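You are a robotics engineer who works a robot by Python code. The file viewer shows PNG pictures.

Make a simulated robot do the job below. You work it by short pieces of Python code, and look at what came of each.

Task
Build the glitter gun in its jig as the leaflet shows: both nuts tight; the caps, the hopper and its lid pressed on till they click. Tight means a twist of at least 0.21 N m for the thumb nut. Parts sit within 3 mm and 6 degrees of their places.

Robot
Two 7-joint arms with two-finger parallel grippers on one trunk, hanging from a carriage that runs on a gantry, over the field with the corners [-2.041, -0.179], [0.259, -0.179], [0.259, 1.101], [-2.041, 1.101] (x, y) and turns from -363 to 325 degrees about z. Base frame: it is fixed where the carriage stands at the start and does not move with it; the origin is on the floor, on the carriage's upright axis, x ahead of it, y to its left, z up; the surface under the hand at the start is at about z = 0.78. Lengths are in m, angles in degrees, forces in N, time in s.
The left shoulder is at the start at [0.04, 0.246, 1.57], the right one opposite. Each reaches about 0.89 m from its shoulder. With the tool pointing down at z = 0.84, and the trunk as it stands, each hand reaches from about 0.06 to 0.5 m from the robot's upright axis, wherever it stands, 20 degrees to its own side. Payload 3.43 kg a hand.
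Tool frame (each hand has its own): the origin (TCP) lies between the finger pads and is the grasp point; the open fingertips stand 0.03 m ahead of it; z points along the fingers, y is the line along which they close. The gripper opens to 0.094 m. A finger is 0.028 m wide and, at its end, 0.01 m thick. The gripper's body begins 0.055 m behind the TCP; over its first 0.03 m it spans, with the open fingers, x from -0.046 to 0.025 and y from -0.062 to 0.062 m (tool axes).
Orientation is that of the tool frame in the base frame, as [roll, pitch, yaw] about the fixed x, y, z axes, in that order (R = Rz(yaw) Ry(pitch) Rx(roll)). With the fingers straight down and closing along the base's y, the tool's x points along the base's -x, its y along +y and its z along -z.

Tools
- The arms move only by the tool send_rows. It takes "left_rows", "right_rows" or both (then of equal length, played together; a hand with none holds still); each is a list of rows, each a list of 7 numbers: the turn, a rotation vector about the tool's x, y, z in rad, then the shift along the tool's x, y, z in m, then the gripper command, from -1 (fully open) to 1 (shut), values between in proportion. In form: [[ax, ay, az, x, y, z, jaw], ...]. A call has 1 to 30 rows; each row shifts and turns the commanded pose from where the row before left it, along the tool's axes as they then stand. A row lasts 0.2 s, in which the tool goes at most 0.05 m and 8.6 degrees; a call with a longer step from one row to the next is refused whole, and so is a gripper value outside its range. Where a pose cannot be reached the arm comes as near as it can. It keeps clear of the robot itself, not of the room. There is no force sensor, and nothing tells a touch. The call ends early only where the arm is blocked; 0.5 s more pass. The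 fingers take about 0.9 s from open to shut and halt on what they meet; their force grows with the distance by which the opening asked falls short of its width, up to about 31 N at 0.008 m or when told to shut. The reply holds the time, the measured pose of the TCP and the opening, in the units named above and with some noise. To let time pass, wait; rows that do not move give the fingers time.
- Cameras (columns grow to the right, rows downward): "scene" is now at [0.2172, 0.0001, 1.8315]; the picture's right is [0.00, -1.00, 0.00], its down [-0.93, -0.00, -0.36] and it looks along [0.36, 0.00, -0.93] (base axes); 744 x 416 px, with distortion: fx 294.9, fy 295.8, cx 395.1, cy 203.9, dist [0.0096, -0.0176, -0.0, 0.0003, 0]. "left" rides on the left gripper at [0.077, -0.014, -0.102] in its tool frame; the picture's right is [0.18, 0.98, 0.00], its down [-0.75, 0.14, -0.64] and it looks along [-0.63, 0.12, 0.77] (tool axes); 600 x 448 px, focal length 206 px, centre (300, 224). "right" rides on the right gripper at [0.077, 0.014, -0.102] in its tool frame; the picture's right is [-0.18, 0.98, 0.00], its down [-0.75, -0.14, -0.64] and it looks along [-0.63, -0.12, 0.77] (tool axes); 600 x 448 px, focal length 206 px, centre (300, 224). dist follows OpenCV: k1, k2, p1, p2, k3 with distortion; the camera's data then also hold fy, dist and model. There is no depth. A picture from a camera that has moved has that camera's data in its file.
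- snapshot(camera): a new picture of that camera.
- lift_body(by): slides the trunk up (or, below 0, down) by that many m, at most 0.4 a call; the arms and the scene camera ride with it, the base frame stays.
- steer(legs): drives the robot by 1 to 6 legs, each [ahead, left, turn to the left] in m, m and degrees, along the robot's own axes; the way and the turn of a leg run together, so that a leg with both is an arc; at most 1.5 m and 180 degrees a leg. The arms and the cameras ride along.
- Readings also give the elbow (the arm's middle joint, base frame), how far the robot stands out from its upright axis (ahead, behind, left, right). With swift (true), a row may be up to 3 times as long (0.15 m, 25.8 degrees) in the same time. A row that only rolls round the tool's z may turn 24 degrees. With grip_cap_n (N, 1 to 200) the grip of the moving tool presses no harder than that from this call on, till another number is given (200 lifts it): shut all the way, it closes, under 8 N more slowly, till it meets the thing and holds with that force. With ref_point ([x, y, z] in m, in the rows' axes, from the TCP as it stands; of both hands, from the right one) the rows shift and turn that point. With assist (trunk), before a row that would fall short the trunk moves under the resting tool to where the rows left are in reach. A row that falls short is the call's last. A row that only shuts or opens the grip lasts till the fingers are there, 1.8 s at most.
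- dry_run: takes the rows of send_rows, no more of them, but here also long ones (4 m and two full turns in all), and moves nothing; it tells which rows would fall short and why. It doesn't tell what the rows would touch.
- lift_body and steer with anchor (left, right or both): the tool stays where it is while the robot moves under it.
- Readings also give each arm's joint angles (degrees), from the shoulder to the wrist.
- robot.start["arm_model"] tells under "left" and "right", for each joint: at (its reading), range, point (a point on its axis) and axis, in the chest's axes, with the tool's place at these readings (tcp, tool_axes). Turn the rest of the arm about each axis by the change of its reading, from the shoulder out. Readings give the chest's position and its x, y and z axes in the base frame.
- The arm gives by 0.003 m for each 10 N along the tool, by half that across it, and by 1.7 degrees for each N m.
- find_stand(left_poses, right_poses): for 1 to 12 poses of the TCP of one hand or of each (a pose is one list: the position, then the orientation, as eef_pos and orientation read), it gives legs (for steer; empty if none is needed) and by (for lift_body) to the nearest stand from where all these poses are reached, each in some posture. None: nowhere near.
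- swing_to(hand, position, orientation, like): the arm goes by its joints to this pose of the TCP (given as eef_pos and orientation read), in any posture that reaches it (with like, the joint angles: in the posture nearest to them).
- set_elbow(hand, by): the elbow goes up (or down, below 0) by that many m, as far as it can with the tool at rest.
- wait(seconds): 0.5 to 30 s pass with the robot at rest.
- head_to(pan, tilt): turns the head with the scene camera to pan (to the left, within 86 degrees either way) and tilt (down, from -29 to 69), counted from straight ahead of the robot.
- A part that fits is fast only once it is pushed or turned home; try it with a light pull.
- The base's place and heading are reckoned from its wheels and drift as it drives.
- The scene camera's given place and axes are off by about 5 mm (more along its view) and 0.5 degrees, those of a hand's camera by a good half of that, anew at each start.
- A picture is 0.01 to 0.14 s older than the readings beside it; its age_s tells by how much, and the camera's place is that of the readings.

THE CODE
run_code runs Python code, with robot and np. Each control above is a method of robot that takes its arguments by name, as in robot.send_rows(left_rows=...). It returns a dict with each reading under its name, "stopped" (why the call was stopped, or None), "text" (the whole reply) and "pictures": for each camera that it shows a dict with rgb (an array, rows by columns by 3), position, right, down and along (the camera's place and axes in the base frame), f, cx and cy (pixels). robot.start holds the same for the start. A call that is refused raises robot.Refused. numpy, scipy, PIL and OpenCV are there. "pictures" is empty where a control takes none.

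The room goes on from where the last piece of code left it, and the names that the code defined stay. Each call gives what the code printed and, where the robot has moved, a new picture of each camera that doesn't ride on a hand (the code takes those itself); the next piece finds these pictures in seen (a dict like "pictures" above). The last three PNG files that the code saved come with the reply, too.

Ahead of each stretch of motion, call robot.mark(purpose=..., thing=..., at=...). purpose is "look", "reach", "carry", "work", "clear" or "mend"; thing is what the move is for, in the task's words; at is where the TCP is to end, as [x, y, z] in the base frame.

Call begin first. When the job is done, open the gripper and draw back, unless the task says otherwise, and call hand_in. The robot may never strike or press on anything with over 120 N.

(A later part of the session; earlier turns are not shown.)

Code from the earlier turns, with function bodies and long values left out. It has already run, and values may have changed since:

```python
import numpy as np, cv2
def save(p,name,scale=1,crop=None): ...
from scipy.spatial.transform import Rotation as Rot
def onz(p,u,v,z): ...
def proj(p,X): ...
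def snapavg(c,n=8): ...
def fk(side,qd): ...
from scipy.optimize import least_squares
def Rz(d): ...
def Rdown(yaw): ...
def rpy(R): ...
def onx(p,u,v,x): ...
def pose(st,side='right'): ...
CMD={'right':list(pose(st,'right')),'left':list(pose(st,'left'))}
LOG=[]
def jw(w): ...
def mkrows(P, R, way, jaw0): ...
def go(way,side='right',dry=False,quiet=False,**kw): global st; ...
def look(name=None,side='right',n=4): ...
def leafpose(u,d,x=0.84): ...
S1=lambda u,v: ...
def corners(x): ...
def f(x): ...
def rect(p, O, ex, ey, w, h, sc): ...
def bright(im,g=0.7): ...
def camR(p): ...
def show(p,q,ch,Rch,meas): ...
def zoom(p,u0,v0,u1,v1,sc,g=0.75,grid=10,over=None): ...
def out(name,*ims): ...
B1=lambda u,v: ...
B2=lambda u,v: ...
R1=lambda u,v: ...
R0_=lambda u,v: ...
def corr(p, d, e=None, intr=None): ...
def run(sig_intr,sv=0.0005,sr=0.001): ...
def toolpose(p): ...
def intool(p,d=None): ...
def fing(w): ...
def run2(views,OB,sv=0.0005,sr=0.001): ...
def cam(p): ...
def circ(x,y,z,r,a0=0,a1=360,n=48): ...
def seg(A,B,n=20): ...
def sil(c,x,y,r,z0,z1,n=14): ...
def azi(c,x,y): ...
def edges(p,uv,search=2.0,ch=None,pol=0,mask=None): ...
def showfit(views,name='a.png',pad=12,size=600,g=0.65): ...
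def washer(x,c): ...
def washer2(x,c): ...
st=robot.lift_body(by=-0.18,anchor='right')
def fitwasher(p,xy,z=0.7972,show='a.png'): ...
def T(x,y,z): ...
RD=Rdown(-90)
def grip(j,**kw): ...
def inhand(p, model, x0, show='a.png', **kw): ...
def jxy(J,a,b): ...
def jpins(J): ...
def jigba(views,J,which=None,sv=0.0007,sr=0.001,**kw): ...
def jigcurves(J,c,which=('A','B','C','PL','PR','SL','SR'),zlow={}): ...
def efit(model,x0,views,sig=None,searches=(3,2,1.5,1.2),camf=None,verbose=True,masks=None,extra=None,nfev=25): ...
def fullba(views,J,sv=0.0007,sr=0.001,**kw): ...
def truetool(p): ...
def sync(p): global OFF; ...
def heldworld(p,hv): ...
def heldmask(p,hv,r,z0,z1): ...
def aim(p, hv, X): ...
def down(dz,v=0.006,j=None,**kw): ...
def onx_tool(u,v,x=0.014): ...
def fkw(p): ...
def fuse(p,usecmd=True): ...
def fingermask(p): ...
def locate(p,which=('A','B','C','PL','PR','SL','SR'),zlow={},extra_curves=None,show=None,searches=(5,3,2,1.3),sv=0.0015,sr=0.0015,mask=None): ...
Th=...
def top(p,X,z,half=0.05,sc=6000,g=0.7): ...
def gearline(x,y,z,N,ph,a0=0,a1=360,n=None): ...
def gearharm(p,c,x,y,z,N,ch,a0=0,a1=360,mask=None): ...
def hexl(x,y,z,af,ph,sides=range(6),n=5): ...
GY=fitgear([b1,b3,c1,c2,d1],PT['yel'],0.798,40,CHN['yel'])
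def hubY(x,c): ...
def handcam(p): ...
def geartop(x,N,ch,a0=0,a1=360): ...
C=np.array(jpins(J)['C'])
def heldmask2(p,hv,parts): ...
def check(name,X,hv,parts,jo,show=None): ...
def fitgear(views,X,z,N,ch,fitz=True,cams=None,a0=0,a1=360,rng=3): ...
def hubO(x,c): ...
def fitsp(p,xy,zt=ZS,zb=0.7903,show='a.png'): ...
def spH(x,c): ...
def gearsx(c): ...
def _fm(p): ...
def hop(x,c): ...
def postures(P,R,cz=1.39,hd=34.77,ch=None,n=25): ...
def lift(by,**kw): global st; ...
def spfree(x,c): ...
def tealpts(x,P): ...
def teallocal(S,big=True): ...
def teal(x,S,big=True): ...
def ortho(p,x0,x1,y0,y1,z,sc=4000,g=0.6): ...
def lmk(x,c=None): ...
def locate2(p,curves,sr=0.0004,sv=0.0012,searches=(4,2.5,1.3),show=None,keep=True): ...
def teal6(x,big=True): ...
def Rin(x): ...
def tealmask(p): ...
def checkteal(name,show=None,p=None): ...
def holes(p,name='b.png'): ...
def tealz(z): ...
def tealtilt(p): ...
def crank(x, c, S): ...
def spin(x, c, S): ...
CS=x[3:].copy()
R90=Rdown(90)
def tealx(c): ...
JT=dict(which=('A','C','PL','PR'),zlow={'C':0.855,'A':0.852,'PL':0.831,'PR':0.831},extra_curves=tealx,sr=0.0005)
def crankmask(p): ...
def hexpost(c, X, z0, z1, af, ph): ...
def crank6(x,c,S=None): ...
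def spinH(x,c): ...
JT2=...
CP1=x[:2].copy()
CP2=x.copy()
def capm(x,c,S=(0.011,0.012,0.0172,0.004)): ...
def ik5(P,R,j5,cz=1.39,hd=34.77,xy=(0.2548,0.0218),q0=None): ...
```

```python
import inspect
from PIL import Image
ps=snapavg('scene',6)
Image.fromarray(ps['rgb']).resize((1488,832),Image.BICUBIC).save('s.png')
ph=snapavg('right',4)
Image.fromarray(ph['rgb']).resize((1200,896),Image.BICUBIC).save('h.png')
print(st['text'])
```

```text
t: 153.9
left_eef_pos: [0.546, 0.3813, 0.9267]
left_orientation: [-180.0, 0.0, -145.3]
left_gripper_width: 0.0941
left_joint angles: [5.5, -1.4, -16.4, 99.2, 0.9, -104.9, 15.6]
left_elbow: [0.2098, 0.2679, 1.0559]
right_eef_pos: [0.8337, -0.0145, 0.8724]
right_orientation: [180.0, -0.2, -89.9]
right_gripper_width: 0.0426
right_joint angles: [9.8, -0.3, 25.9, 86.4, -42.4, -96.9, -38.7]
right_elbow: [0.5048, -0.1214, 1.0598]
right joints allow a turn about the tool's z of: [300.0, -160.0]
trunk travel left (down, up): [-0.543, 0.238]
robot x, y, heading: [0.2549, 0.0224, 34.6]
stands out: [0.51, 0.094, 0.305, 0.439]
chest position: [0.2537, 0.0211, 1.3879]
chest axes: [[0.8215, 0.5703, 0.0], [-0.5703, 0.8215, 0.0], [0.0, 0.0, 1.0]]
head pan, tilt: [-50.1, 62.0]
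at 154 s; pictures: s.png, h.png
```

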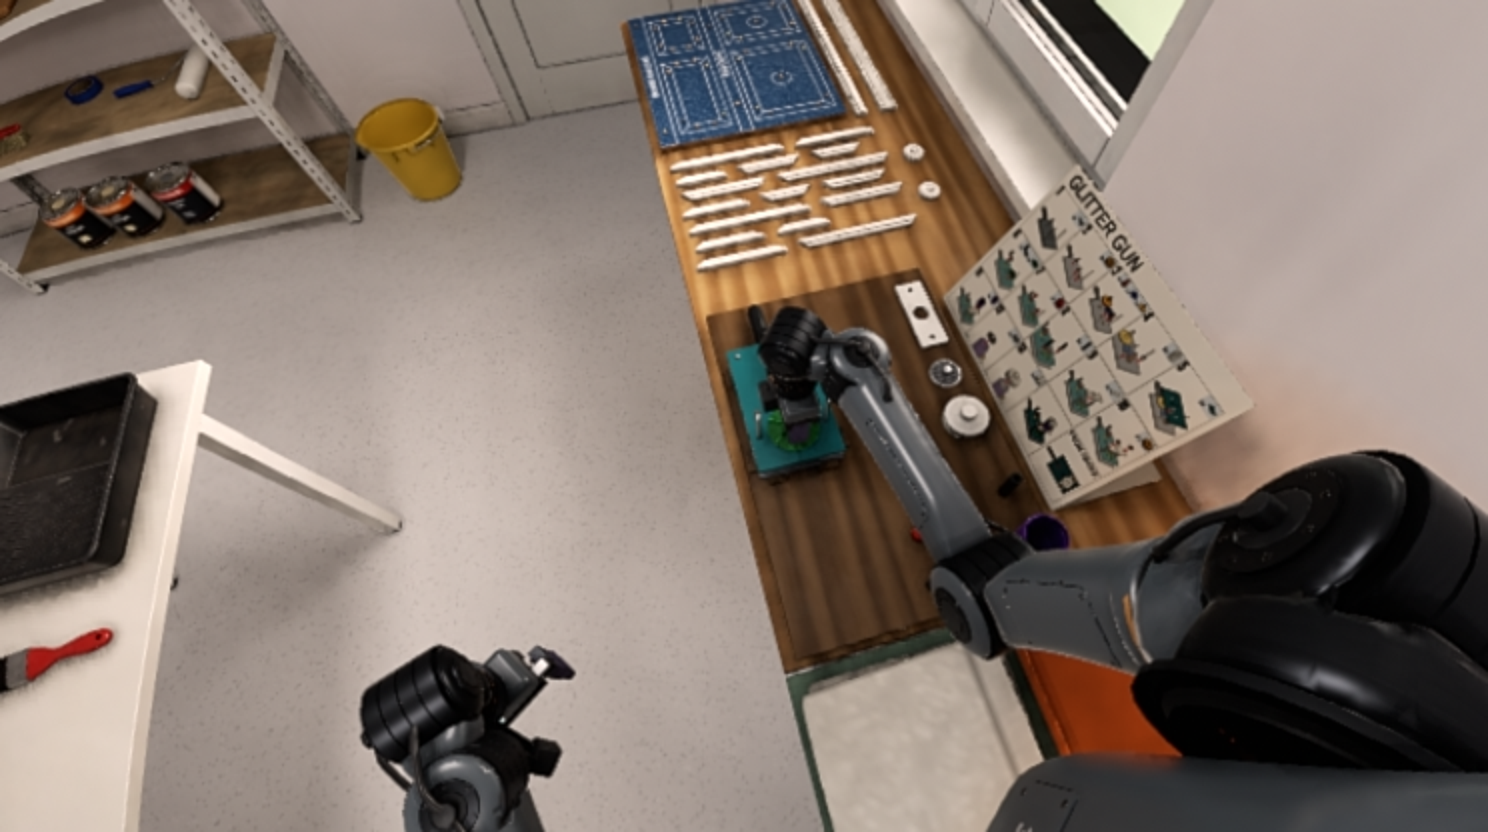

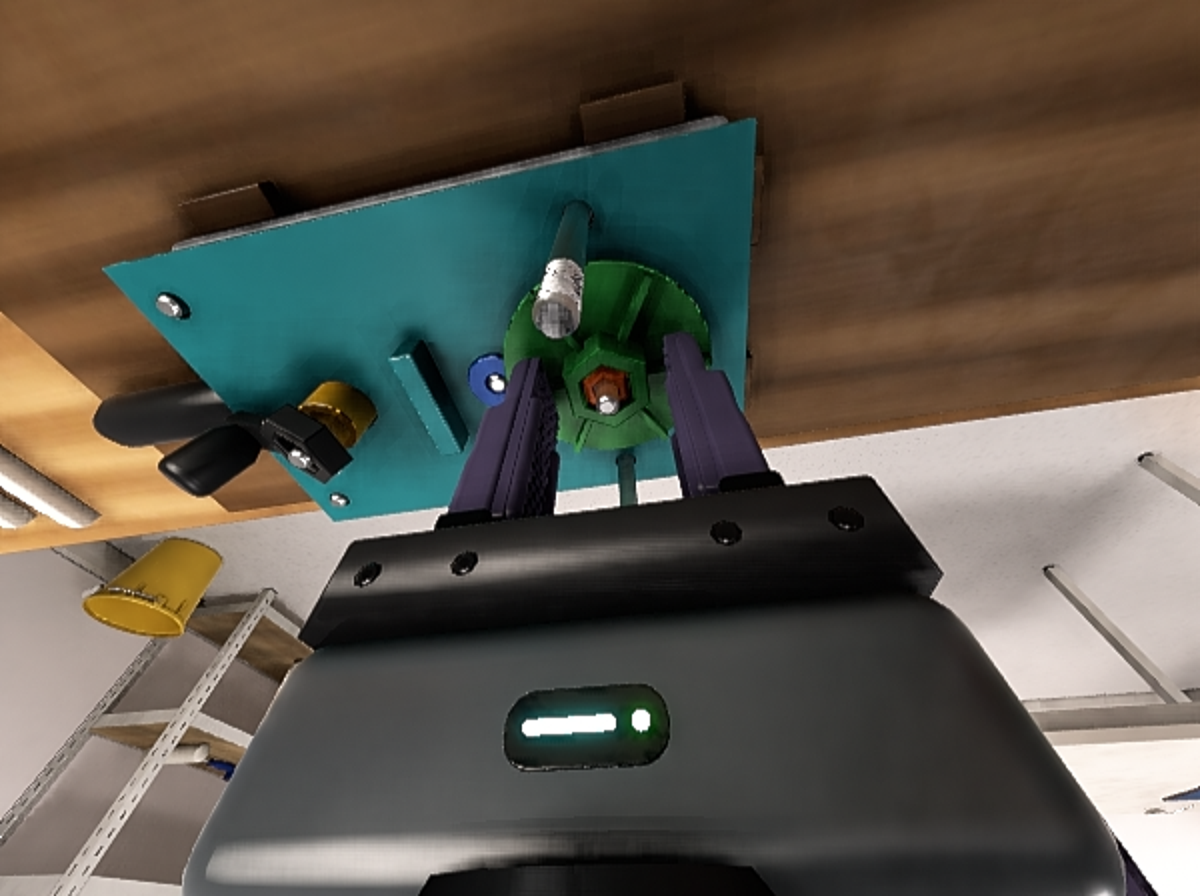

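```python
print(CS)
print([p['name'] for p in LOG])
p=look('n0',n=8)
p['mask']=heldmask2(p,[0,0,-0.04],[(0.04,0,0.018)])
locate(p,**JT2)
uv=proj(cam(p),np.array([[0.9495,-0.0125,0.854]]))[0]; print(uv)
out('a.png',zoom(p,uv[0]-85,uv[1]-45,uv[0]+45,uv[1]+45,10,g=0.5))
```

```text
[0.00898723 0.01919822 0.02866479 0.04069553 0.00919438 0.03358281]
['leaf1', 'leaf2', 'leaf3', 'b1', 'b2', 'b3', 'g0', 'g1', 'c1', 'c2', 'c3', 'c4', 'c5', 'c6', 'd1', 'd2', 'd3', 'd4', 'd5', 'd6', 'd6b', 'd7', 'd8', 'd9', 'e1', 'e2', 'e3', 'e4', 'e5', 'e6', 'e7', 'e8', 'e9', 'f1', 'f2', 'f3', 'f4', 'f5', 'f6', 'f7', 'h1', 'h2', 'h3', 'h4', 'h5', 'h6', 'h7', 'h8', 'i1', 'i2', 'i3', 'i4', 'i5', 'i6', 'i7', 'i8', 'i9', 'j1', 'j2', 'j3', 'j4', 'j5', 'j6', 'j7', 'k1', 'k2', 'k3', 'k4', 'k5', 'k6', 'k7', 'k8', 'k9', 'k10', 'm1', 'm2', 'm3', 'm4', 'm5', 'm6', 'm7', 'm8', 'm9', 'm10', 'm11', 'n1', 'n2', 'n3', 'n4', 'n5', 'n6', 'n7', 'n8', 'n9', 'o1', 'o2', 'o3', 'o4', 'o5', 'o6', 'o7', 'o8']
n0 cam in cmd [ 76.8  17.8 -98.5] in meas [  77.1   14.3 -101. ]
locate [ 0.01 -0.05 -0.05] [0.77 2.46 1.46] n 157 mad 0.47 tool [ 0.8344 -0.0123  0.873 ] -cmd [-2.6  2.7 -1.8]
[157.07139651 221.76170314]
at 154 s; pictures: a.png
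```

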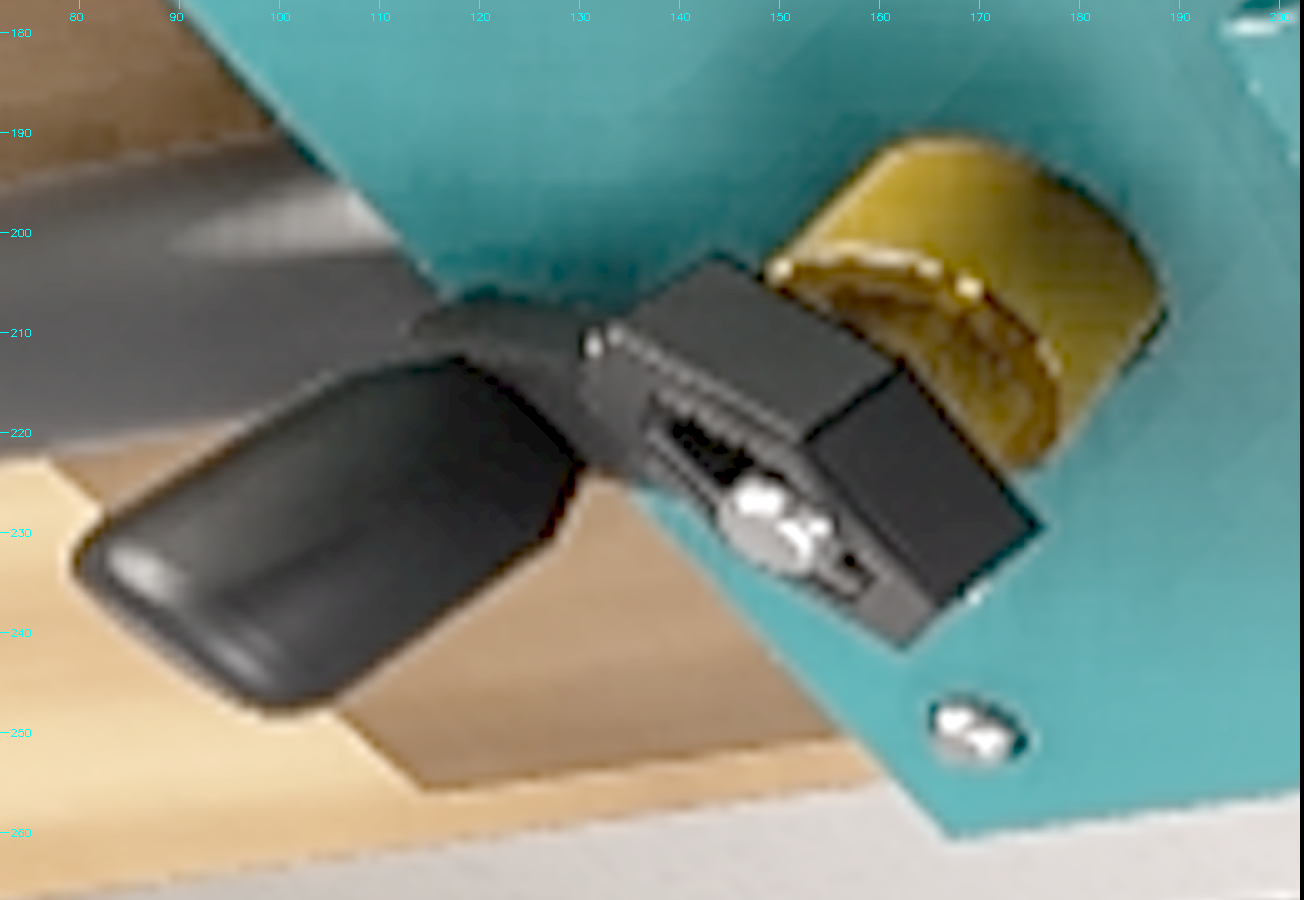

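```python
x=efit(lambda x,c:crank6(x,c),[0.9500,-0.0125,0.8495,0,0,24],[p],sig=[.003,.002,.003,5,3,5],searches=(3,2,1.5,1.2))
showfit([p],'a.png',size=1200,g=0.5)
R_=Rot.from_rotvec(np.radians([x[4],x[5],0])).as_matrix()@Rz(x[3])
for nm,q_ in dict(inner_bot_m=[-0.0096,0,0],outer_bot_m=[-0.0143,0,0],inner_top_m=[-0.0096,0,0.009],outer_top_m=[-0.0143,0,0.009],inner_bot_p=[0.0096,0,0],inner_top_p=[0.0096,0,0.009],outer_bot_p=[0.0143,0,0]).items():
    w=R_@q_+x[:3]; print(nm,np.round((w-[0.9495,-0.0125,0.845])*1e3,1))
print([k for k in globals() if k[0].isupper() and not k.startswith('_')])
```

```text
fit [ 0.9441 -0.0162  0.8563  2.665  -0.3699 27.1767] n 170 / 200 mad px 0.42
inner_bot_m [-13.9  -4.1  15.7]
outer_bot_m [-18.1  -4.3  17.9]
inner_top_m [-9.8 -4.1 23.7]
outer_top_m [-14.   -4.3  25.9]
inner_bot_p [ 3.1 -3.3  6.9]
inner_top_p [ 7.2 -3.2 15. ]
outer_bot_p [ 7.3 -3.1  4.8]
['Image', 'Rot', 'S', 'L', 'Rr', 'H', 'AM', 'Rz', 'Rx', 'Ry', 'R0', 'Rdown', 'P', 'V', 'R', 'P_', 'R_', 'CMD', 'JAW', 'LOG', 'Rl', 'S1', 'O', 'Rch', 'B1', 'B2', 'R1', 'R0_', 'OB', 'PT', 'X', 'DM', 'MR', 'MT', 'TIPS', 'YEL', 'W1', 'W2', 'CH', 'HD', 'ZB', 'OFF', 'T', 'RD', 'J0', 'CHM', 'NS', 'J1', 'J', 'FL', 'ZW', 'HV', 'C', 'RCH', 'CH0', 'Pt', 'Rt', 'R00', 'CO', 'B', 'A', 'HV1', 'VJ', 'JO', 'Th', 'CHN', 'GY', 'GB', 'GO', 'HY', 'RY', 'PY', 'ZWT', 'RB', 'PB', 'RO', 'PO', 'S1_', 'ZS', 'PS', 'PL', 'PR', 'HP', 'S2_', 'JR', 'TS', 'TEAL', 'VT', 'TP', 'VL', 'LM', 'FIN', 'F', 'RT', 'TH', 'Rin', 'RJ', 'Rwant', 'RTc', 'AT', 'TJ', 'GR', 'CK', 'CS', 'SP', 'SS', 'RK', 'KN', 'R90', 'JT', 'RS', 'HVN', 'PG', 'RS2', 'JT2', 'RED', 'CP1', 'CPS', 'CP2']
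at 154 s; pictures: a.png
```

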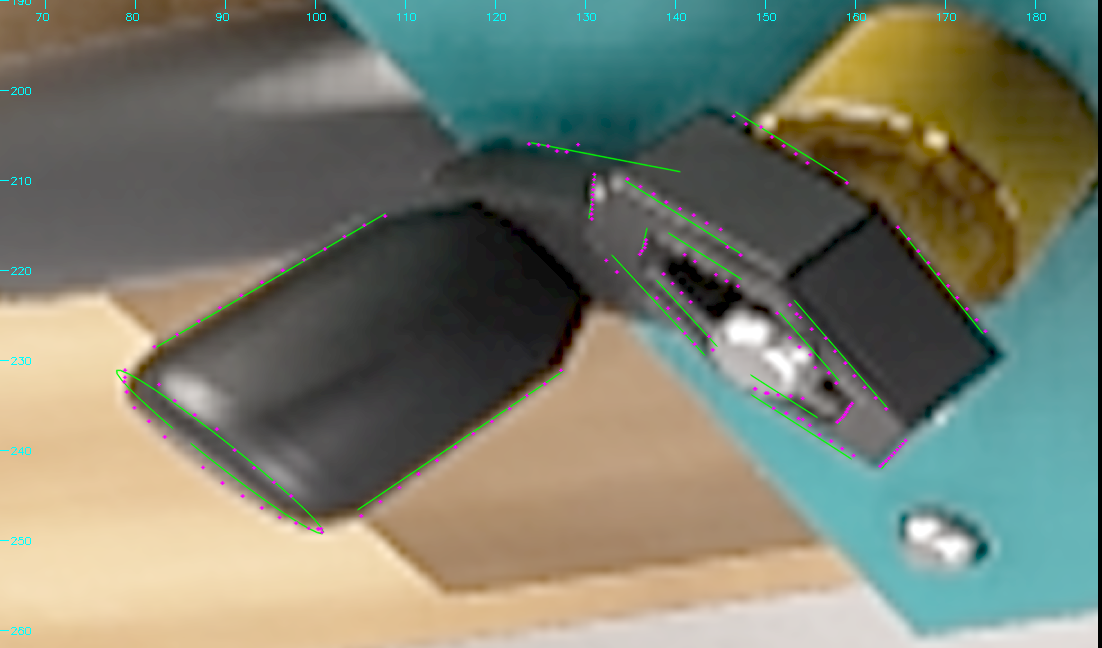

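```python
V_={q['name']:q for q in LOG}
ims=[]
for n in ['n8','n9','o1','o2','o3','o4','o5','o6','o7']:
    q=V_[n]; c=cam(q); uv=proj(c,np.array([[0.9495,-0.0125,0.854]]))[0]; print(n,np.round(c['position'],3),np.round(uv),'e' in q)
    ims.append(zoom(q,uv[0]-50,uv[1]-50,uv[0]+50,uv[1]+50,4,g=0.5))
Image.fromarray(np.vstack([np.hstack(ims[i:i+3]) for i in (0,3,6)])).save('a.png')
```

```text
n8 [ 0.979 -0.093  0.994] [358. 179.] True
n9 [ 0.979 -0.094  1.03 ] [349. 161.] True
o1 [ 0.784 -0.271  0.983] [222. 323.] True
o2 [ 0.787 -0.271  0.935] [210. 367.] True
o3 [ 0.786 -0.271  0.935] [209. 367.] False
o4 [ 0.821 -0.09   1.009] [173. 200.] True
o5 [ 0.826 -0.09   0.999] [173. 205.] True
o6 [ 0.824 -0.09   0.995] [169. 208.] True
o7 [ 0.823 -0.09   0.978] [157. 222.] True
Traceback (most recent call last):
  File "code109", line 7, in <module>
    Image.fromarray(np.vstack([np.hstack(ims[i:i+3]) for i in (0,3,6)])).save('a.png')
                    ~~~~~~~~~^^^^^^^^^^^^^^^^^^^^^^^^^^^^^^^^^^^^^^^^^^
ValueError: all the input array dimensions except for the concatenation axis must match exactly, but along dimension 1, the array at index 0 has size 1200 and the array at index 1 has size 1199
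at 154 s; pictures: none, as the robot has not moved
```

```python
vs=[V_['n8'],V_['n9'],V_['o4'],V_['o6'],p]
x=efit(lambda x,c:crank6(x,c),[0.9495,-0.0125,0.8500,0,0,24],vs,sig=[.003,.002,.003,5,3,5],searches=(3,2,1.5,1.2),masks=[_fm(q) for q in vs])
efit.over=[efit.over[0],efit.over[4]]
showfit([vs[0],vs[4]],'a.png',size=750,g=0.5)
R_=Rot.from_rotvec(np.radians([x[4],x[5],0])).as_matrix()@Rz(x[3])
for nm,q_ in dict(inner_bot_m=[-0.0096,0,0],outer_bot_m=[-0.0143,0,0],inner_top_m=[-0.0096,0,0.009],outer_top_m=[-0.0143,0,0.009],inner_bot_p=[0.0096,0,0],inner_top_p=[0.0096,0,0.009],outer_bot_p=[0.0143,0,0]).items():
    w=R_@q_+x[:3]; print(nm,np.round((w-[0.9495,-0.0125,0.845])*1e3,1))
print(GY)
```

```text
fit [ 0.9494 -0.0132  0.8512  0.9609 -1.4368 25.0073] n 725 / 1020 mad px 0.58
inner_bot_m [-8.8 -0.8 10.2]
outer_bot_m [-13.1  -0.9  12.2]
inner_top_m [-5.  -0.6 18.4]
outer_top_m [-9.3 -0.6 20.4]
inner_bot_p [ 8.6 -0.6  2.1]
inner_top_p [12.4 -0.4 10.3]
outer_bot_p [12.9 -0.5  0.1]
[ 0.72031794 -0.03743317  0.79755423  3.65588752]
at 154 s; pictures: a.png
```

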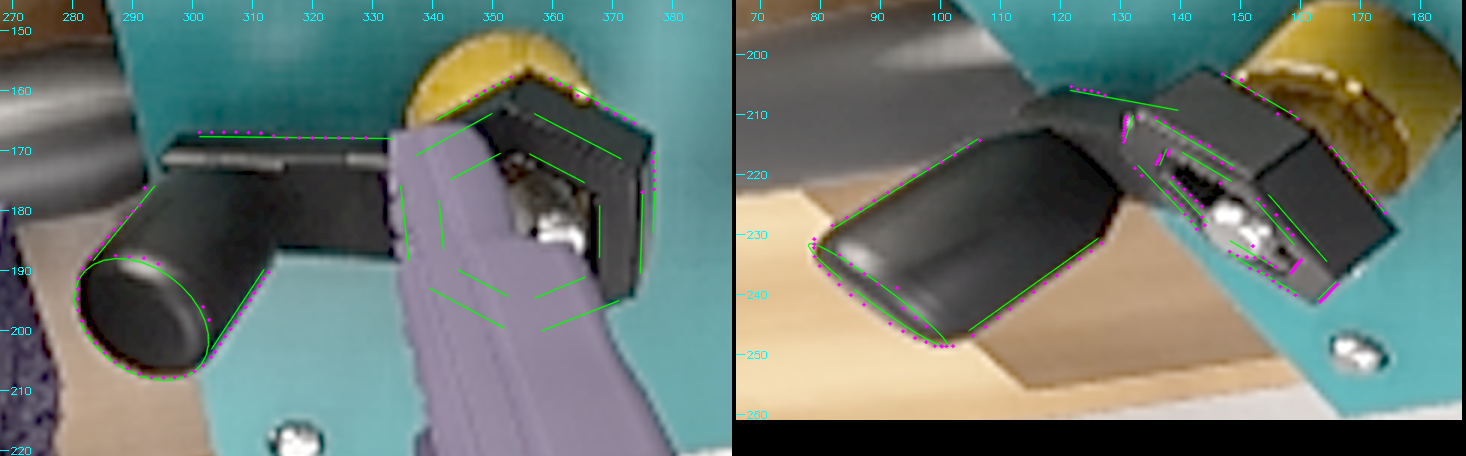

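```python
pts=dict(cap1=(0.634,-0.151,0.823),cap2=(0.643,-0.210,0.823),tube2=(0.659,-0.296,0.86),tube1=(0.560,-0.138,0.86),nut1=(0.714,-0.206,0.823),nut2=(0.575,-0.222,0.823),hop=(0.569,-0.288,0.885),C=(0.9495,-0.0125,0.88))
for cz in (1.42,1.45,1.50):
    print('chest',cz)
    for k,P_ in pts.items():
        s=''
        for j5 in (0,-20,-42,-60):
            q,e,el=ik5(P_,R90,j5,cz,q0=np.array([-10,0,20,110,j5,-80,-10-j5-50.]))
            s+=f' | j5 {j5}: el y {el[1]:.2f} x {el[0]:.2f} j2 {q[1]:.0f} j4 {q[3]:.0f} j6 {q[5]:.0f} j7 {q[6]:.0f}'+(' X' if e>1e-3 else '')
        print(k.ljust(6),s)
```

```text
chest 1.42
cap1    | j5 0: el y -0.17 x -0.08 j2 -16 j4 109 j6 -79 j7 -88 | j5 -20: el y -0.19 x -0.09 j2 -13 j4 109 j6 -79 j7 -68 | j5 -42: el y -0.22 x -0.09 j2 -7 j4 107 j6 -77 j7 -45 | j5 -60: el y -0.29 x -0.09 j2 4 j4 105 j6 -72 j7 -18
cap2    | j5 0: el y -0.15 x -0.05 j2 -20 j4 108 j6 -80 j7 -104 | j5 -20: el y -0.16 x -0.06 j2 -18 j4 107 j6 -80 j7 -85 | j5 -42: el y -0.19 x -0.07 j2 -13 j4 106 j6 -78 j7 -62 | j5 -60: el y -0.24 x -0.08 j2 -4 j4 104 j6 -74 j7 -37
tube2   | j5 0: el y -0.16 x 0.00 j2 -19 j4 109 j6 -88 j7 -121 | j5 -20: el y -0.16 x 0.01 j2 -19 j4 109 j6 -88 j7 -106 | j5 -42: el y -0.17 x 0.02 j2 -17 j4 107 j6 -89 j7 -89 | j5 -60: el y -0.19 x 0.02 j2 -15 j4 105 j6 -89 j7 -74
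tube1   | j5 0: el y -0.15 x -0.15 j2 -18 j4 122 j6 -78 j7 -82 | j5 -20: el y -0.17 x -0.16 j2 -15 j4 122 j6 -78 j7 -62 | j5 -42: el y -0.20 x -0.16 j2 -10 j4 121 j6 -77 j7 -39 | j5 -60: el y -0.26 x -0.16 j2 1 j4 119 j6 -74 j7 -13
nut1    | j5 0: el y -0.20 x -0.01 j2 -11 j4 100 j6 -83 j7 -100 | j5 -20: el y -0.21 x -0.01 j2 -10 j4 99 j6 -83 j7 -82 | j5 -42: el y -0.23 x -0.01 j2 -6 j4 97 j6 -82 j7 -61 | j5 -60: el y -0.27 x -0.02 j2 -0 j4 94 j6 -79 j7 -40
nut2    | j5 0: el y -0.09 x -0.06 j2 -31 j4 113 j6 -76 j7 -114 | j5 -20: el y -0.11 x -0.08 j2 -27 j4 113 j6 -75 j7 -91 | j5 -42: el y -0.16 x -0.12 j2 -18 j4 112 j6 -72 j7 -62 | j5 -60: el y -0.28 x -0.16 j2 2 j4 109 j6 -64 j7 -24 X
hop     | j5 0: el y -0.08 x 0.00 j2 -34 j4 122 j6 -87 j7 -133 | j5 -20: el y -0.08 x 0.02 j2 -34 j4 122 j6 -87 j7 -119 | j5 -42: el y -0.09 x 0.04 j2 -32 j4 121 j6 -88 j7 -104 | j5 -60: el y -0.43 x -0.20 j2 30 j4 119 j6 -43 j7 6
C       | j5 0: el y -0.31 x 0.21 j2 9 j4 57 j6 -85 j7 -74 | j5 -20: el y -0.32 x 0.21 j2 11 j4 56 j6 -84 j7 -56 | j5 -42: el y -0.35 x 0.22 j2 16 j4 50 j6 -80 j7 -34 | j5 -60: el y -0.38 x 0.24 j2 24 j4 41 j6 -67 j7 -11
chest 1.45
cap1    | j5 0: el y -0.17 x -0.07 j2 -15 j4 103 j6 -75 j7 -88 | j5 -20: el y -0.21 x -0.09 j2 -9 j4 103 j6 -74 j7 -65 | j5 -42: el y -0.27 x -0.10 j2 3 j4 101 j6 -70 j7 -34 | j5 -60: el y -0.38 x -0.08 j2 22 j4 98 j6 -60 j7 2 X
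cap2    | j5 0: el y -0.16 x -0.04 j2 -19 j4 102 j6 -76 j7 -104 | j5 -20: el y -0.18 x -0.06 j2 -14 j4 101 j6 -75 j7 -81 | j5 -42: el y -0.24 x -0.09 j2 -5 j4 100 j6 -72 j7 -52 | j5 -60: el y -0.35 x -0.10 j2 16 j4 96 j6 -60 j7 -14 X
tube2   | j5 0: el y -0.17 x 0.00 j2 -18 j4 104 j6 -84 j7 -121 | j5 -20: el y -0.17 x -0.00 j2 -17 j4 103 j6 -83 j7 -103 | j5 -42: el y -0.19 x -0.01 j2 -14 j4 101 j6 -83 j7 -83 | j5 -60: el y -0.46 x -0.12 j2 37 j4 99 j6 -41 j7 2
tube1   | j5 0: el y -0.16 x -0.14 j2 -17 j4 117 j6 -74 j7 -82 | j5 -20: el y -0.20 x -0.16 j2 -10 j4 116 j6 -74 j7 -57 | j5 -42: el y -0.28 x -0.16 j2 4 j4 115 j6 -70 j7 -24 | j5 -60: el y -0.37 x -0.13 j2 20 j4 113 j6 -65 j7 8 X
nut1    | j5 0: el y -0.21 x -0.00 j2 -10 j4 94 j6 -79 j7 -100 | j5 -20: el y -0.23 x -0.02 j2 -7 j4 93 j6 -78 j7 -79 | j5 -42: el y -0.27 x -0.03 j2 -0 j4 91 j6 -75 j7 -54 | j5 -60: el y -0.35 x -0.04 j2 15 j4 88 j6 -64 j7 -21
nut2    | j5 0: el y -0.10 x -0.05 j2 -30 j4 107 j6 -72 j7 -114 | j5 -20: el y -0.14 x -0.09 j2 -23 j4 107 j6 -71 j7 -86 | j5 -42: el y -0.24 x -0.15 j2 -3 j4 105 j6 -64 j7 -44 | j5 -60: el y -0.29 x -0.14 j2 5 j4 102 j6 -62 j7 -24 X
hop     | j5 0: el y -0.09 x 0.00 j2 -33 j4 117 j6 -83 j7 -133 | j5 -20: el y -0.09 x 0.00 j2 -32 j4 116 j6 -83 j7 -116 | j5 -42: el y -0.10 x -0.00 j2 -30 j4 115 j6 -83 j7 -97 | j5 -60: el y -0.38 x -0.20 j2 21 j4 113 j6 -48 j7 -6
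C       | j5 0: el y -0.31 x 0.22 j2 9 j4 50 j6 -79 j7 -74 | j5 -20: el y -0.33 x 0.22 j2 13 j4 48 j6 -78 j7 -55 | j5 -42: el y -0.36 x 0.23 j2 19 j4 41 j6 -71 j7 -31 | j5 -60: el y -0.39 x 0.28 j2 27 j4 26 j6 -43 j7 -0
chest 1.5
cap1    | j5 0: el y -0.18 x -0.06 j2 -13 j4 93 j6 -68 j7 -88 | j5 -20: el y -0.25 x -0.08 j2 -2 j4 92 j6 -66 j7 -58 | j5 -42: el y -0.42 x -0.05 j2 33 j4 90 j6 -50 j7 2 X | j5 -60: el y -0.39 x -0.03 j2 25 j4 83 j6 -55 j7 2 X
cap2    | j5 0: el y -0.17 x -0.03 j2 -17 j4 91 j6 -68 j7 -104 | j5 -20: el y -0.22 x -0.07 j2 -8 j4 90 j6 -67 j7 -75 | j5 -42: el y -0.36 x -0.09 j2 19 j4 88 j6 -53 j7 -24 | j5 -60: el y -0.37 x -0.06 j2 20 j4 82 j6 -54 j7 -14 X
tube2   | j5 0: el y -0.18 x 0.01 j2 -16 j4 94 j6 -76 j7 -121 | j5 -20: el y -0.20 x -0.02 j2 -13 j4 93 j6 -75 j7 -99 | j5 -42: el y -0.24 x -0.05 j2 -6 j4 91 j6 -71 j7 -71 | j5 -60: el y -0.35 x -0.10 j2 14 j4 87 j6 -56 j7 -31 X
tube1   | j5 0: el y -0.16 x -0.13 j2 -16 j4 106 j6 -68 j7 -82 | j5 -20: el y -0.25 x -0.15 j2 -0 j4 106 j6 -66 j7 -47 | j5 -42: el y -0.43 x -0.10 j2 33 j4 104 j6 -56 j7 8 X | j5 -60: el y -0.38 x -0.10 j2 22 j4 100 j6 -61 j7 8 X
nut1    | j5 0: el y -0.22 x 0.01 j2 -8 j4 83 j6 -71 j7 -100 | j5 -20: el y -0.26 x -0.01 j2 -2 j4 82 j6 -69 j7 -74 | j5 -42: el y -0.33 x -0.03 j2 13 j4 79 j6 -61 j7 -39 | j5 -60: el y -0.41 x -0.00 j2 28 j4 72 j6 -50 j7 -10 X
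nut2    | j5 0: el y -0.12 x -0.04 j2 -27 j4 97 j6 -65 j7 -114 | j5 -20: el y -0.18 x -0.11 j2 -14 j4 96 j6 -62 j7 -77 | j5 -42: el y -0.35 x -0.14 j2 16 j4 93 j6 -51 j7 -24 X | j5 -60: el y -0.32 x -0.11 j2 10 j4 88 j6 -57 j7 -24 X
hop     | j5 0: el y -0.10 x 0.01 j2 -31 j4 107 j6 -76 j7 -133 | j5 -20: el y -0.11 x -0.03 j2 -28 j4 107 j6 -75 j7 -110 | j5 -42: el y -0.15 x -0.07 j2 -22 j4 105 j6 -72 j7 -81 | j5 -60: el y -0.24 x -0.14 j2 -5 j4 102 j6 -62 j7 -43 X
C       | j5 0: el y -0.32 x 0.25 j2 11 j4 31 j6 -67 j7 -74 | j5 -20: el y -0.34 x 0.25 j2 16 j4 27 j6 -63 j7 -52 | j5 -42: el y -0.36 x 0.29 j2 21 j4 11 j6 -42 j7 -21 X | j5 -60: el y -0.36 x 0.30 j2 25 j4 16 j6 -14 j7 16 X
at 154 s; pictures: none, as the robot has not moved
```

```python
robot.mark(purpose='clear',thing='spinner',at=[0.835,-0.012,0.933])
lift(0.06)
print(st['text'])
way=[(T(0.780,-0.020,0.925),R90,jw(0.036)),(T(CP1[0],CP1[1],0.868),R90,None),(T(CP1[0],CP1[1],0.823),R90,None)]
go(way,dry=True)
way=[(T(0.780,-0.020,0.925),R90,jw(0.036)),(T(CP2[0],CP2[1],0.868),R90,None),(T(CP2[0],CP2[1],0.823),R90,None)]
go(way,dry=True)
```

```text
lift None chest [0.2538, 0.0209, 1.4506] tcp [0.8346, -0.0134, 0.9329] err [-2.4  1.5 -1.9] [10.0, -0.1, 26.1, 85.9, -43.6, -96.7, -37.7]
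t: 155.2
left_eef_pos: [0.5454, 0.3821, 0.9883]
left_orientation: [-180.0, -0.1, -145.3]
left_gripper_width: 0.0941
left_joint angles: [5.5, -1.3, -16.5, 99.1, 1.3, -104.8, 15.4]
left_elbow: [0.2056, 0.269, 1.1155]
right_eef_pos: [0.8346, -0.0134, 0.9329]
right_orientation: [180.0, -0.2, -89.9]
right_gripper_width: 0.0426
right_joint angles: [10.0, -0.1, 26.1, 85.9, -43.6, -96.7, -37.7]
right_elbow: [0.5068, -0.122, 1.1209]
trunk travel left (down, up): [-0.603, 0.178]
robot x, y, heading: [0.2548, 0.0224, 34.6]
stands out: [0.51, 0.094, 0.305, 0.439]
chest position: [0.2538, 0.0209, 1.4506]
chest axes: [[0.8215, 0.5703, -0.0001], [-0.5703, 0.8215, 0.0001], [0.0001, 0.0, 1.0]]
head pan, tilt: [-50.1, 62.0]
8 rows: every row is in reach
9 rows: every row is in reach
at 155 s; pictures: scene
```

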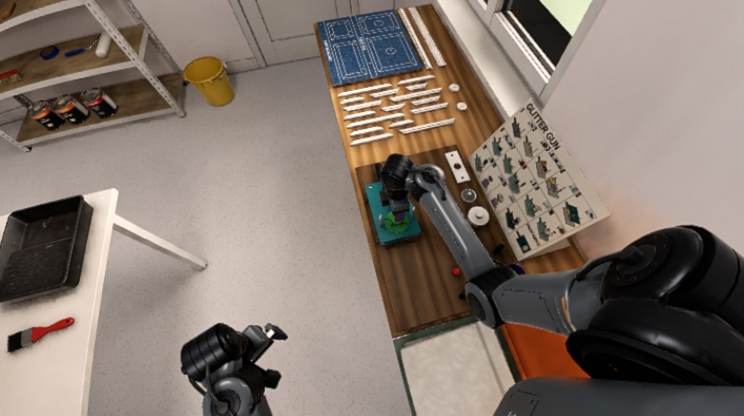

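```python
for k,P_ in pts.items():
    if k in('cap1','cap2','C'): continue
    print(k,end=': '); go([(T(0.780,-0.020,0.93),R90,None),(T(P_[0],P_[1],P_[2]+0.05),R90,None),(T(*P_),R90,None)],dry=True)
robot.mark(purpose='reach',thing='first red cap',at=[CP1[0],CP1[1],0.823])
go([(T(0.780,-0.020,0.925),R90,jw(0.036)),(T(CP1[0],CP1[1],0.866),R90,None)])
p=look('p1'); fuse(p)
save(p,'h.png',2)
x=efit(lambda x,c:capm([x[0],x[1],0.7903],c),CP1[:2],[p],masks=[_fm(p)],searches=(5,3,2,1.2)); showfit([p],'a.png')
```

```text
tube2: 11 rows: right hand would fall short: row 11 (row 11: the arm would meet the robot's body; short by 0.025 m and 0.0 degrees; another posture of the arm reaches the last pose; with assist the robot looks for a place from which the rows are in reach)
tube1: 10 rows: right hand would fall short: row 8, 9, 10 (row 8: the arm would meet the robot's body; short by 0.02 m and 0.0 degrees; another posture of the arm reaches the last pose; with assist the robot looks for a place from which the rows are in reach)
nut1: 9 rows: every row is in reach
nut2: 11 rows: right hand would fall short: row 7, 8, 9, 10, 11 (row 7: the arm would meet the robot's body; short by 0.01 m and 0.0 degrees; another posture of the arm reaches the last pose; with assist the robot looks for a place from which the rows are in reach)
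hop: 12 rows: right hand would fall short: row 10, 11, 12 (row 10: the arm would meet the robot's body; short by 0.012 m and 0.0 degrees; another posture of the arm reaches the last pose; with assist the robot looks for a place from which the rows are in reach)
t 157.1 pos [ 0.6341 -0.1495  0.8662] err mm [-2.5  3.8 -1.6] rot err [-0.1 -0.1  0.1] w 0.0359 q [-26.2, -7.9, 33.6, 109.4, -49.8, -79.5, -39.5] chest z 1.4506
p1 cam in cmd [  73.2   16.4 -101.3] in meas [  77.2   13.9 -102.8]
fused [ 0.6341 -0.1506  0.8664] spread [0.3 1.4 0.8]
fit [ 0.6353 -0.1487] n 73 / 74 mad px 0.33
at 157 s; pictures: scene, h.png, a.png
```

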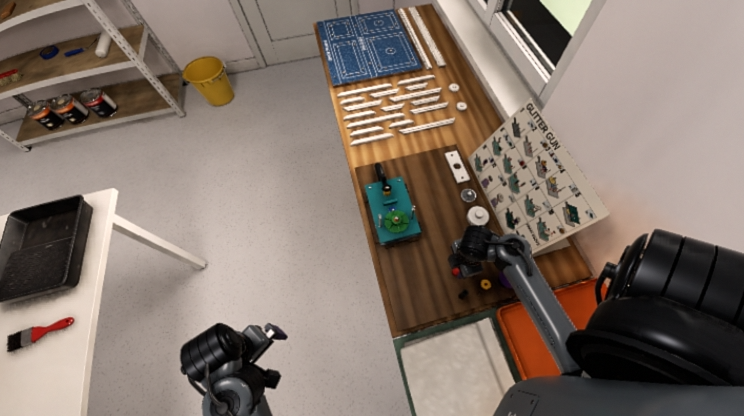

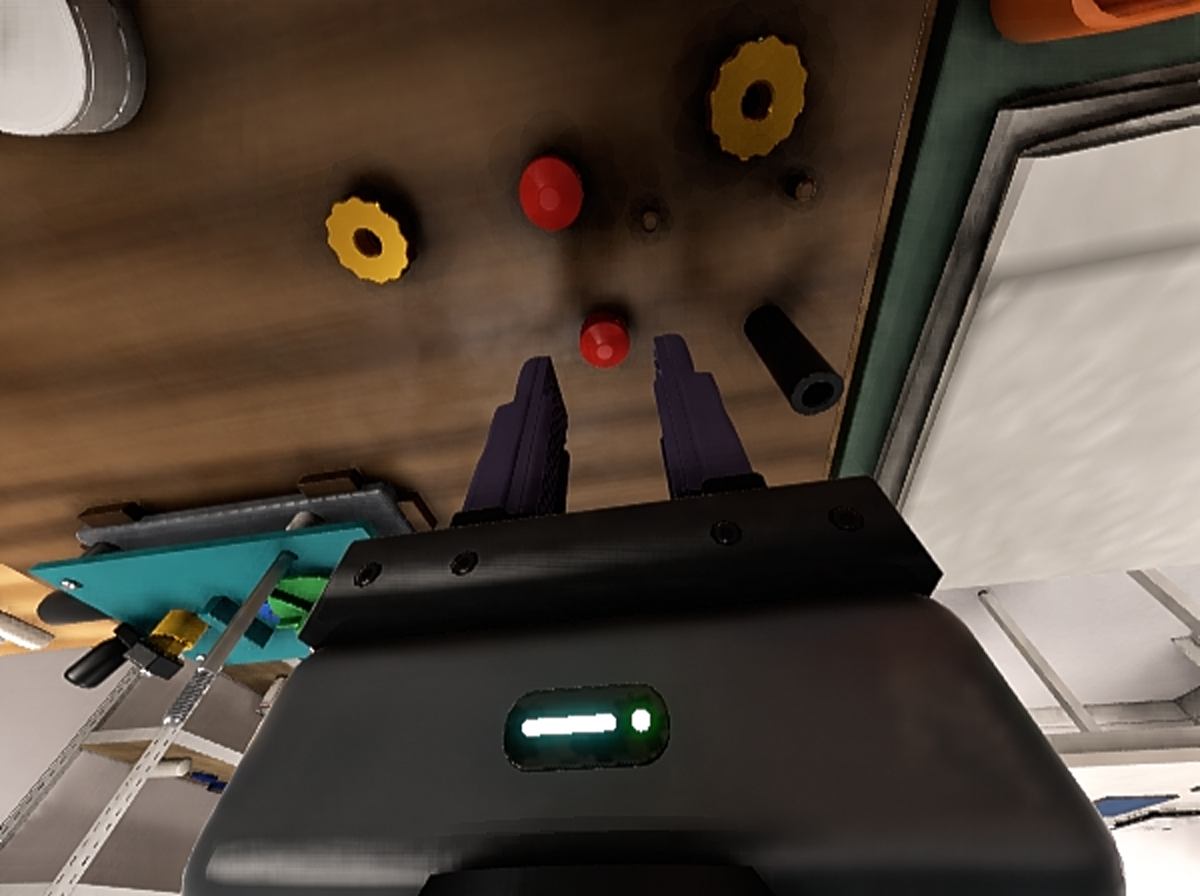

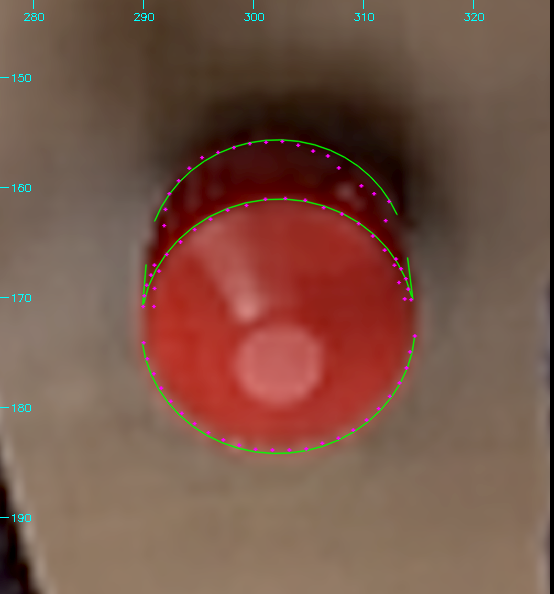

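```python
CP1=np.array([x[0],x[1]]); c=cam(p)
for nm,(u,v,z) in dict(nut1=(368/2,241/2,0.803),nut2=(757/2,98/2,0.803),cap2=(548/2,196/2,0.8075),tube1=(817/2,393/2,0.851),peg1=(650/2,220/2,0.80),peg2=(805/2,187/2,0.80)).items(): print(nm,np.round(onz(c,u,v,z),4))
go([(T(CP1[0],CP1[1],0.8235),R90,None,0.02)])
p=look('p2'); fuse(p)
xh=inhand(p,capm,[0,0,-0.033],masks=[_fm(p)],searches=(5,3,2,1.2),sig=[.003,.003,.0007])
```

```text
nut1 [ 0.7149 -0.2068  0.803 ]
nut2 [ 0.5741 -0.2224  0.803 ]
cap2 [ 0.6443 -0.2092  0.8075]
tube1 [ 0.5633 -0.1418  0.851 ]
peg1 [ 0.6102 -0.1941  0.8   ]
peg2 [ 0.5551 -0.1946  0.8   ]
t 158.1 pos [ 0.6341 -0.1487  0.8231] err mm [-3.6  2.7 -1.8] rot err [-0.2  0.1  0.1] w 0.0359 q [-28.6, 1.4, 23.4, 101.3, -39.7, -71.1, -37.5] chest z 1.4506
p2 cam in cmd [  74.7   18.6 -100.1] in meas [  77.7   15.3 -101.6]
fused [ 0.6341 -0.1497  0.8228] spread [1.1 0.9 0.3]
fit [ 0.0011 -0.0001 -0.0332] n 64 / 74 mad px 0.17
at 158 s; pictures: scene, a.png
```

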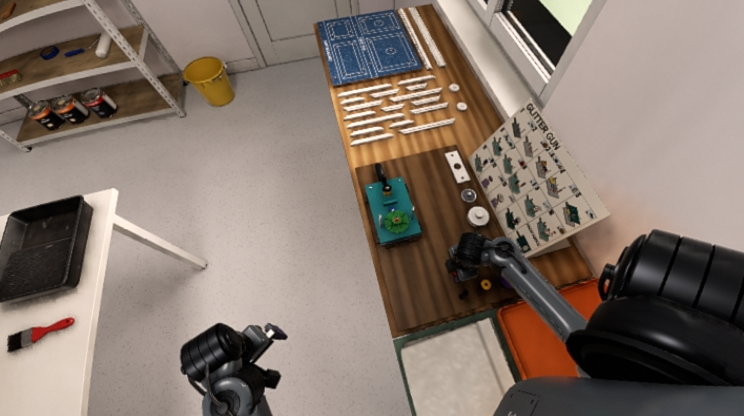

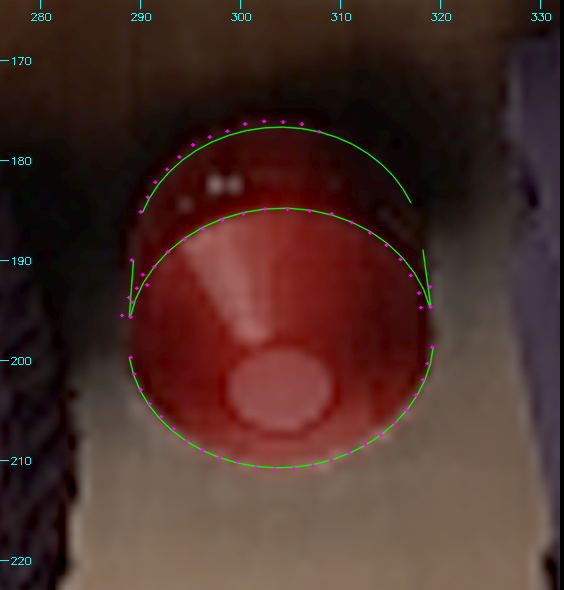

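```python
grip(1.0)
p=look('p3'); fuse(p)
xh=inhand(p,capm,xh,masks=[_fm(p)],searches=(3,2,1.2),sig=[.003,.003,.0007])
HC=xh.copy()
hov=Th([C[0],C[1],0.8651+0.008],R90,HC)
way=[(CMD['right'][0]+[0,0,0.03],None,None),(T(0.80,-0.135,0.915),R90,None),(T(0.905,-0.085,0.925),R90,None),(hov+[0,0,0.012],R90,None),(hov,R90,None),(hov-[0,0,0.03],R90,None)]
go(way,dry=True); print(C,hov)
```

```text
t 158.9 pos [ 0.6341 -0.1485  0.8232] err mm [-3.6  2.9 -1.7] rot err [-0.2 -0.   0.1] w 0.0209 q [-28.6, 1.4, 23.4, 101.4, -39.7, -71.1, -37.5] chest z 1.4506
p3 cam in cmd [  74.6   18.7 -100.1] in meas [  77.8   15.2 -101.5]
fused [ 0.6342 -0.1495  0.823 ] spread [1.1 1.  0.4]
fit [ 0.001  -0.0002 -0.0328] n 29 / 74 mad px 0.21
12 rows: every row is in reach
[ 0.94948111 -0.01251206  0.86505347] [ 0.95283224 -0.01543771  0.90782573]
at 159 s; pictures: scene, a.png
```

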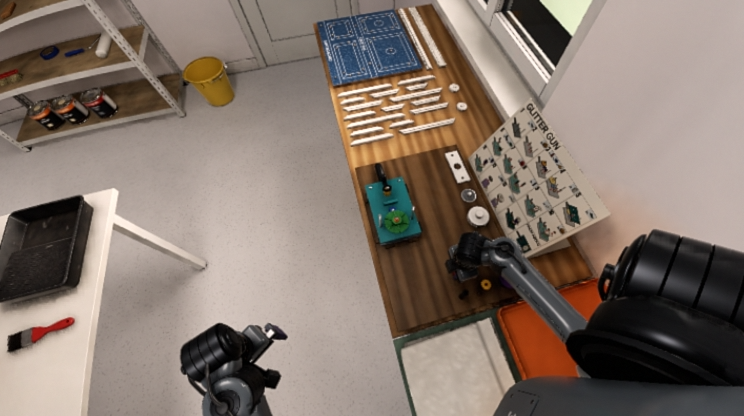

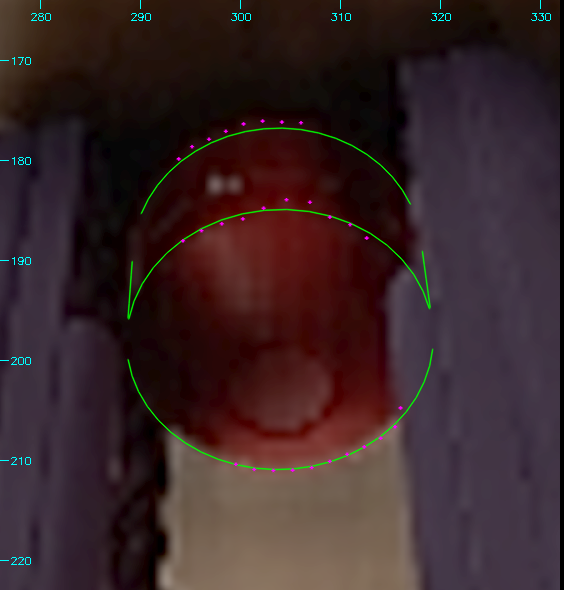

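```python
HC=np.array([0.001,-0.0002,-0.033])
robot.mark(purpose='carry',thing='first red cap',at=[C[0],C[1]-0.001,0.892])
OFF=np.array([-0.0023,0.0025,-0.002])
hov=Th([C[0],C[1],0.8651+0.024],R90,HC)
go([(CMD['right'][0]+[0.004,0,0.03],None,None),(T(0.80,-0.135,0.915),R90,None),(T(0.905,-0.085,0.93),R90,None),(hov+[0,0,0.006],R90,None),(hov,R90,None)])
CAPP=[(0.0115,0,0.017)]
p,d=check('p4',[C[0],C[1],0.8651],HC,CAPP,JT,show='a.png')
save(p,'h.png',2)
xh=inhand(p,capm,HC,masks=[_fm(p)],searches=(3,2,1.2),sig=[.003,.003,.0005],show='b.png')
```

```text
t 161.6 pos [ 0.949  -0.0154  0.9247] err mm [-2.6  0.6  0.6] rot err [-0.1 -0.   0. ] w 0.0208 q [27.5, 13.7, 18.2, 55.4, -37.0, -84.7, -40.9] chest z 1.4506
p4 cam in cmd [  77.1   15.6 -101.7] in meas [  77.9   13.  -101. ]
locate [-0.03 -0.04 -0.08] [-0.83  2.33  0.04] n 286 mad 0.35 tool [ 0.9495 -0.0139  0.9239] -cmd [-2.1  2.1 -0.2]
held-target mm [ 0.24 -0.48 25.81]
fit [ 0.0008 -0.0003 -0.0327] n 34 / 74 mad px 0.4
at 162 s; pictures: scene, a.png, h.png, b.png
```

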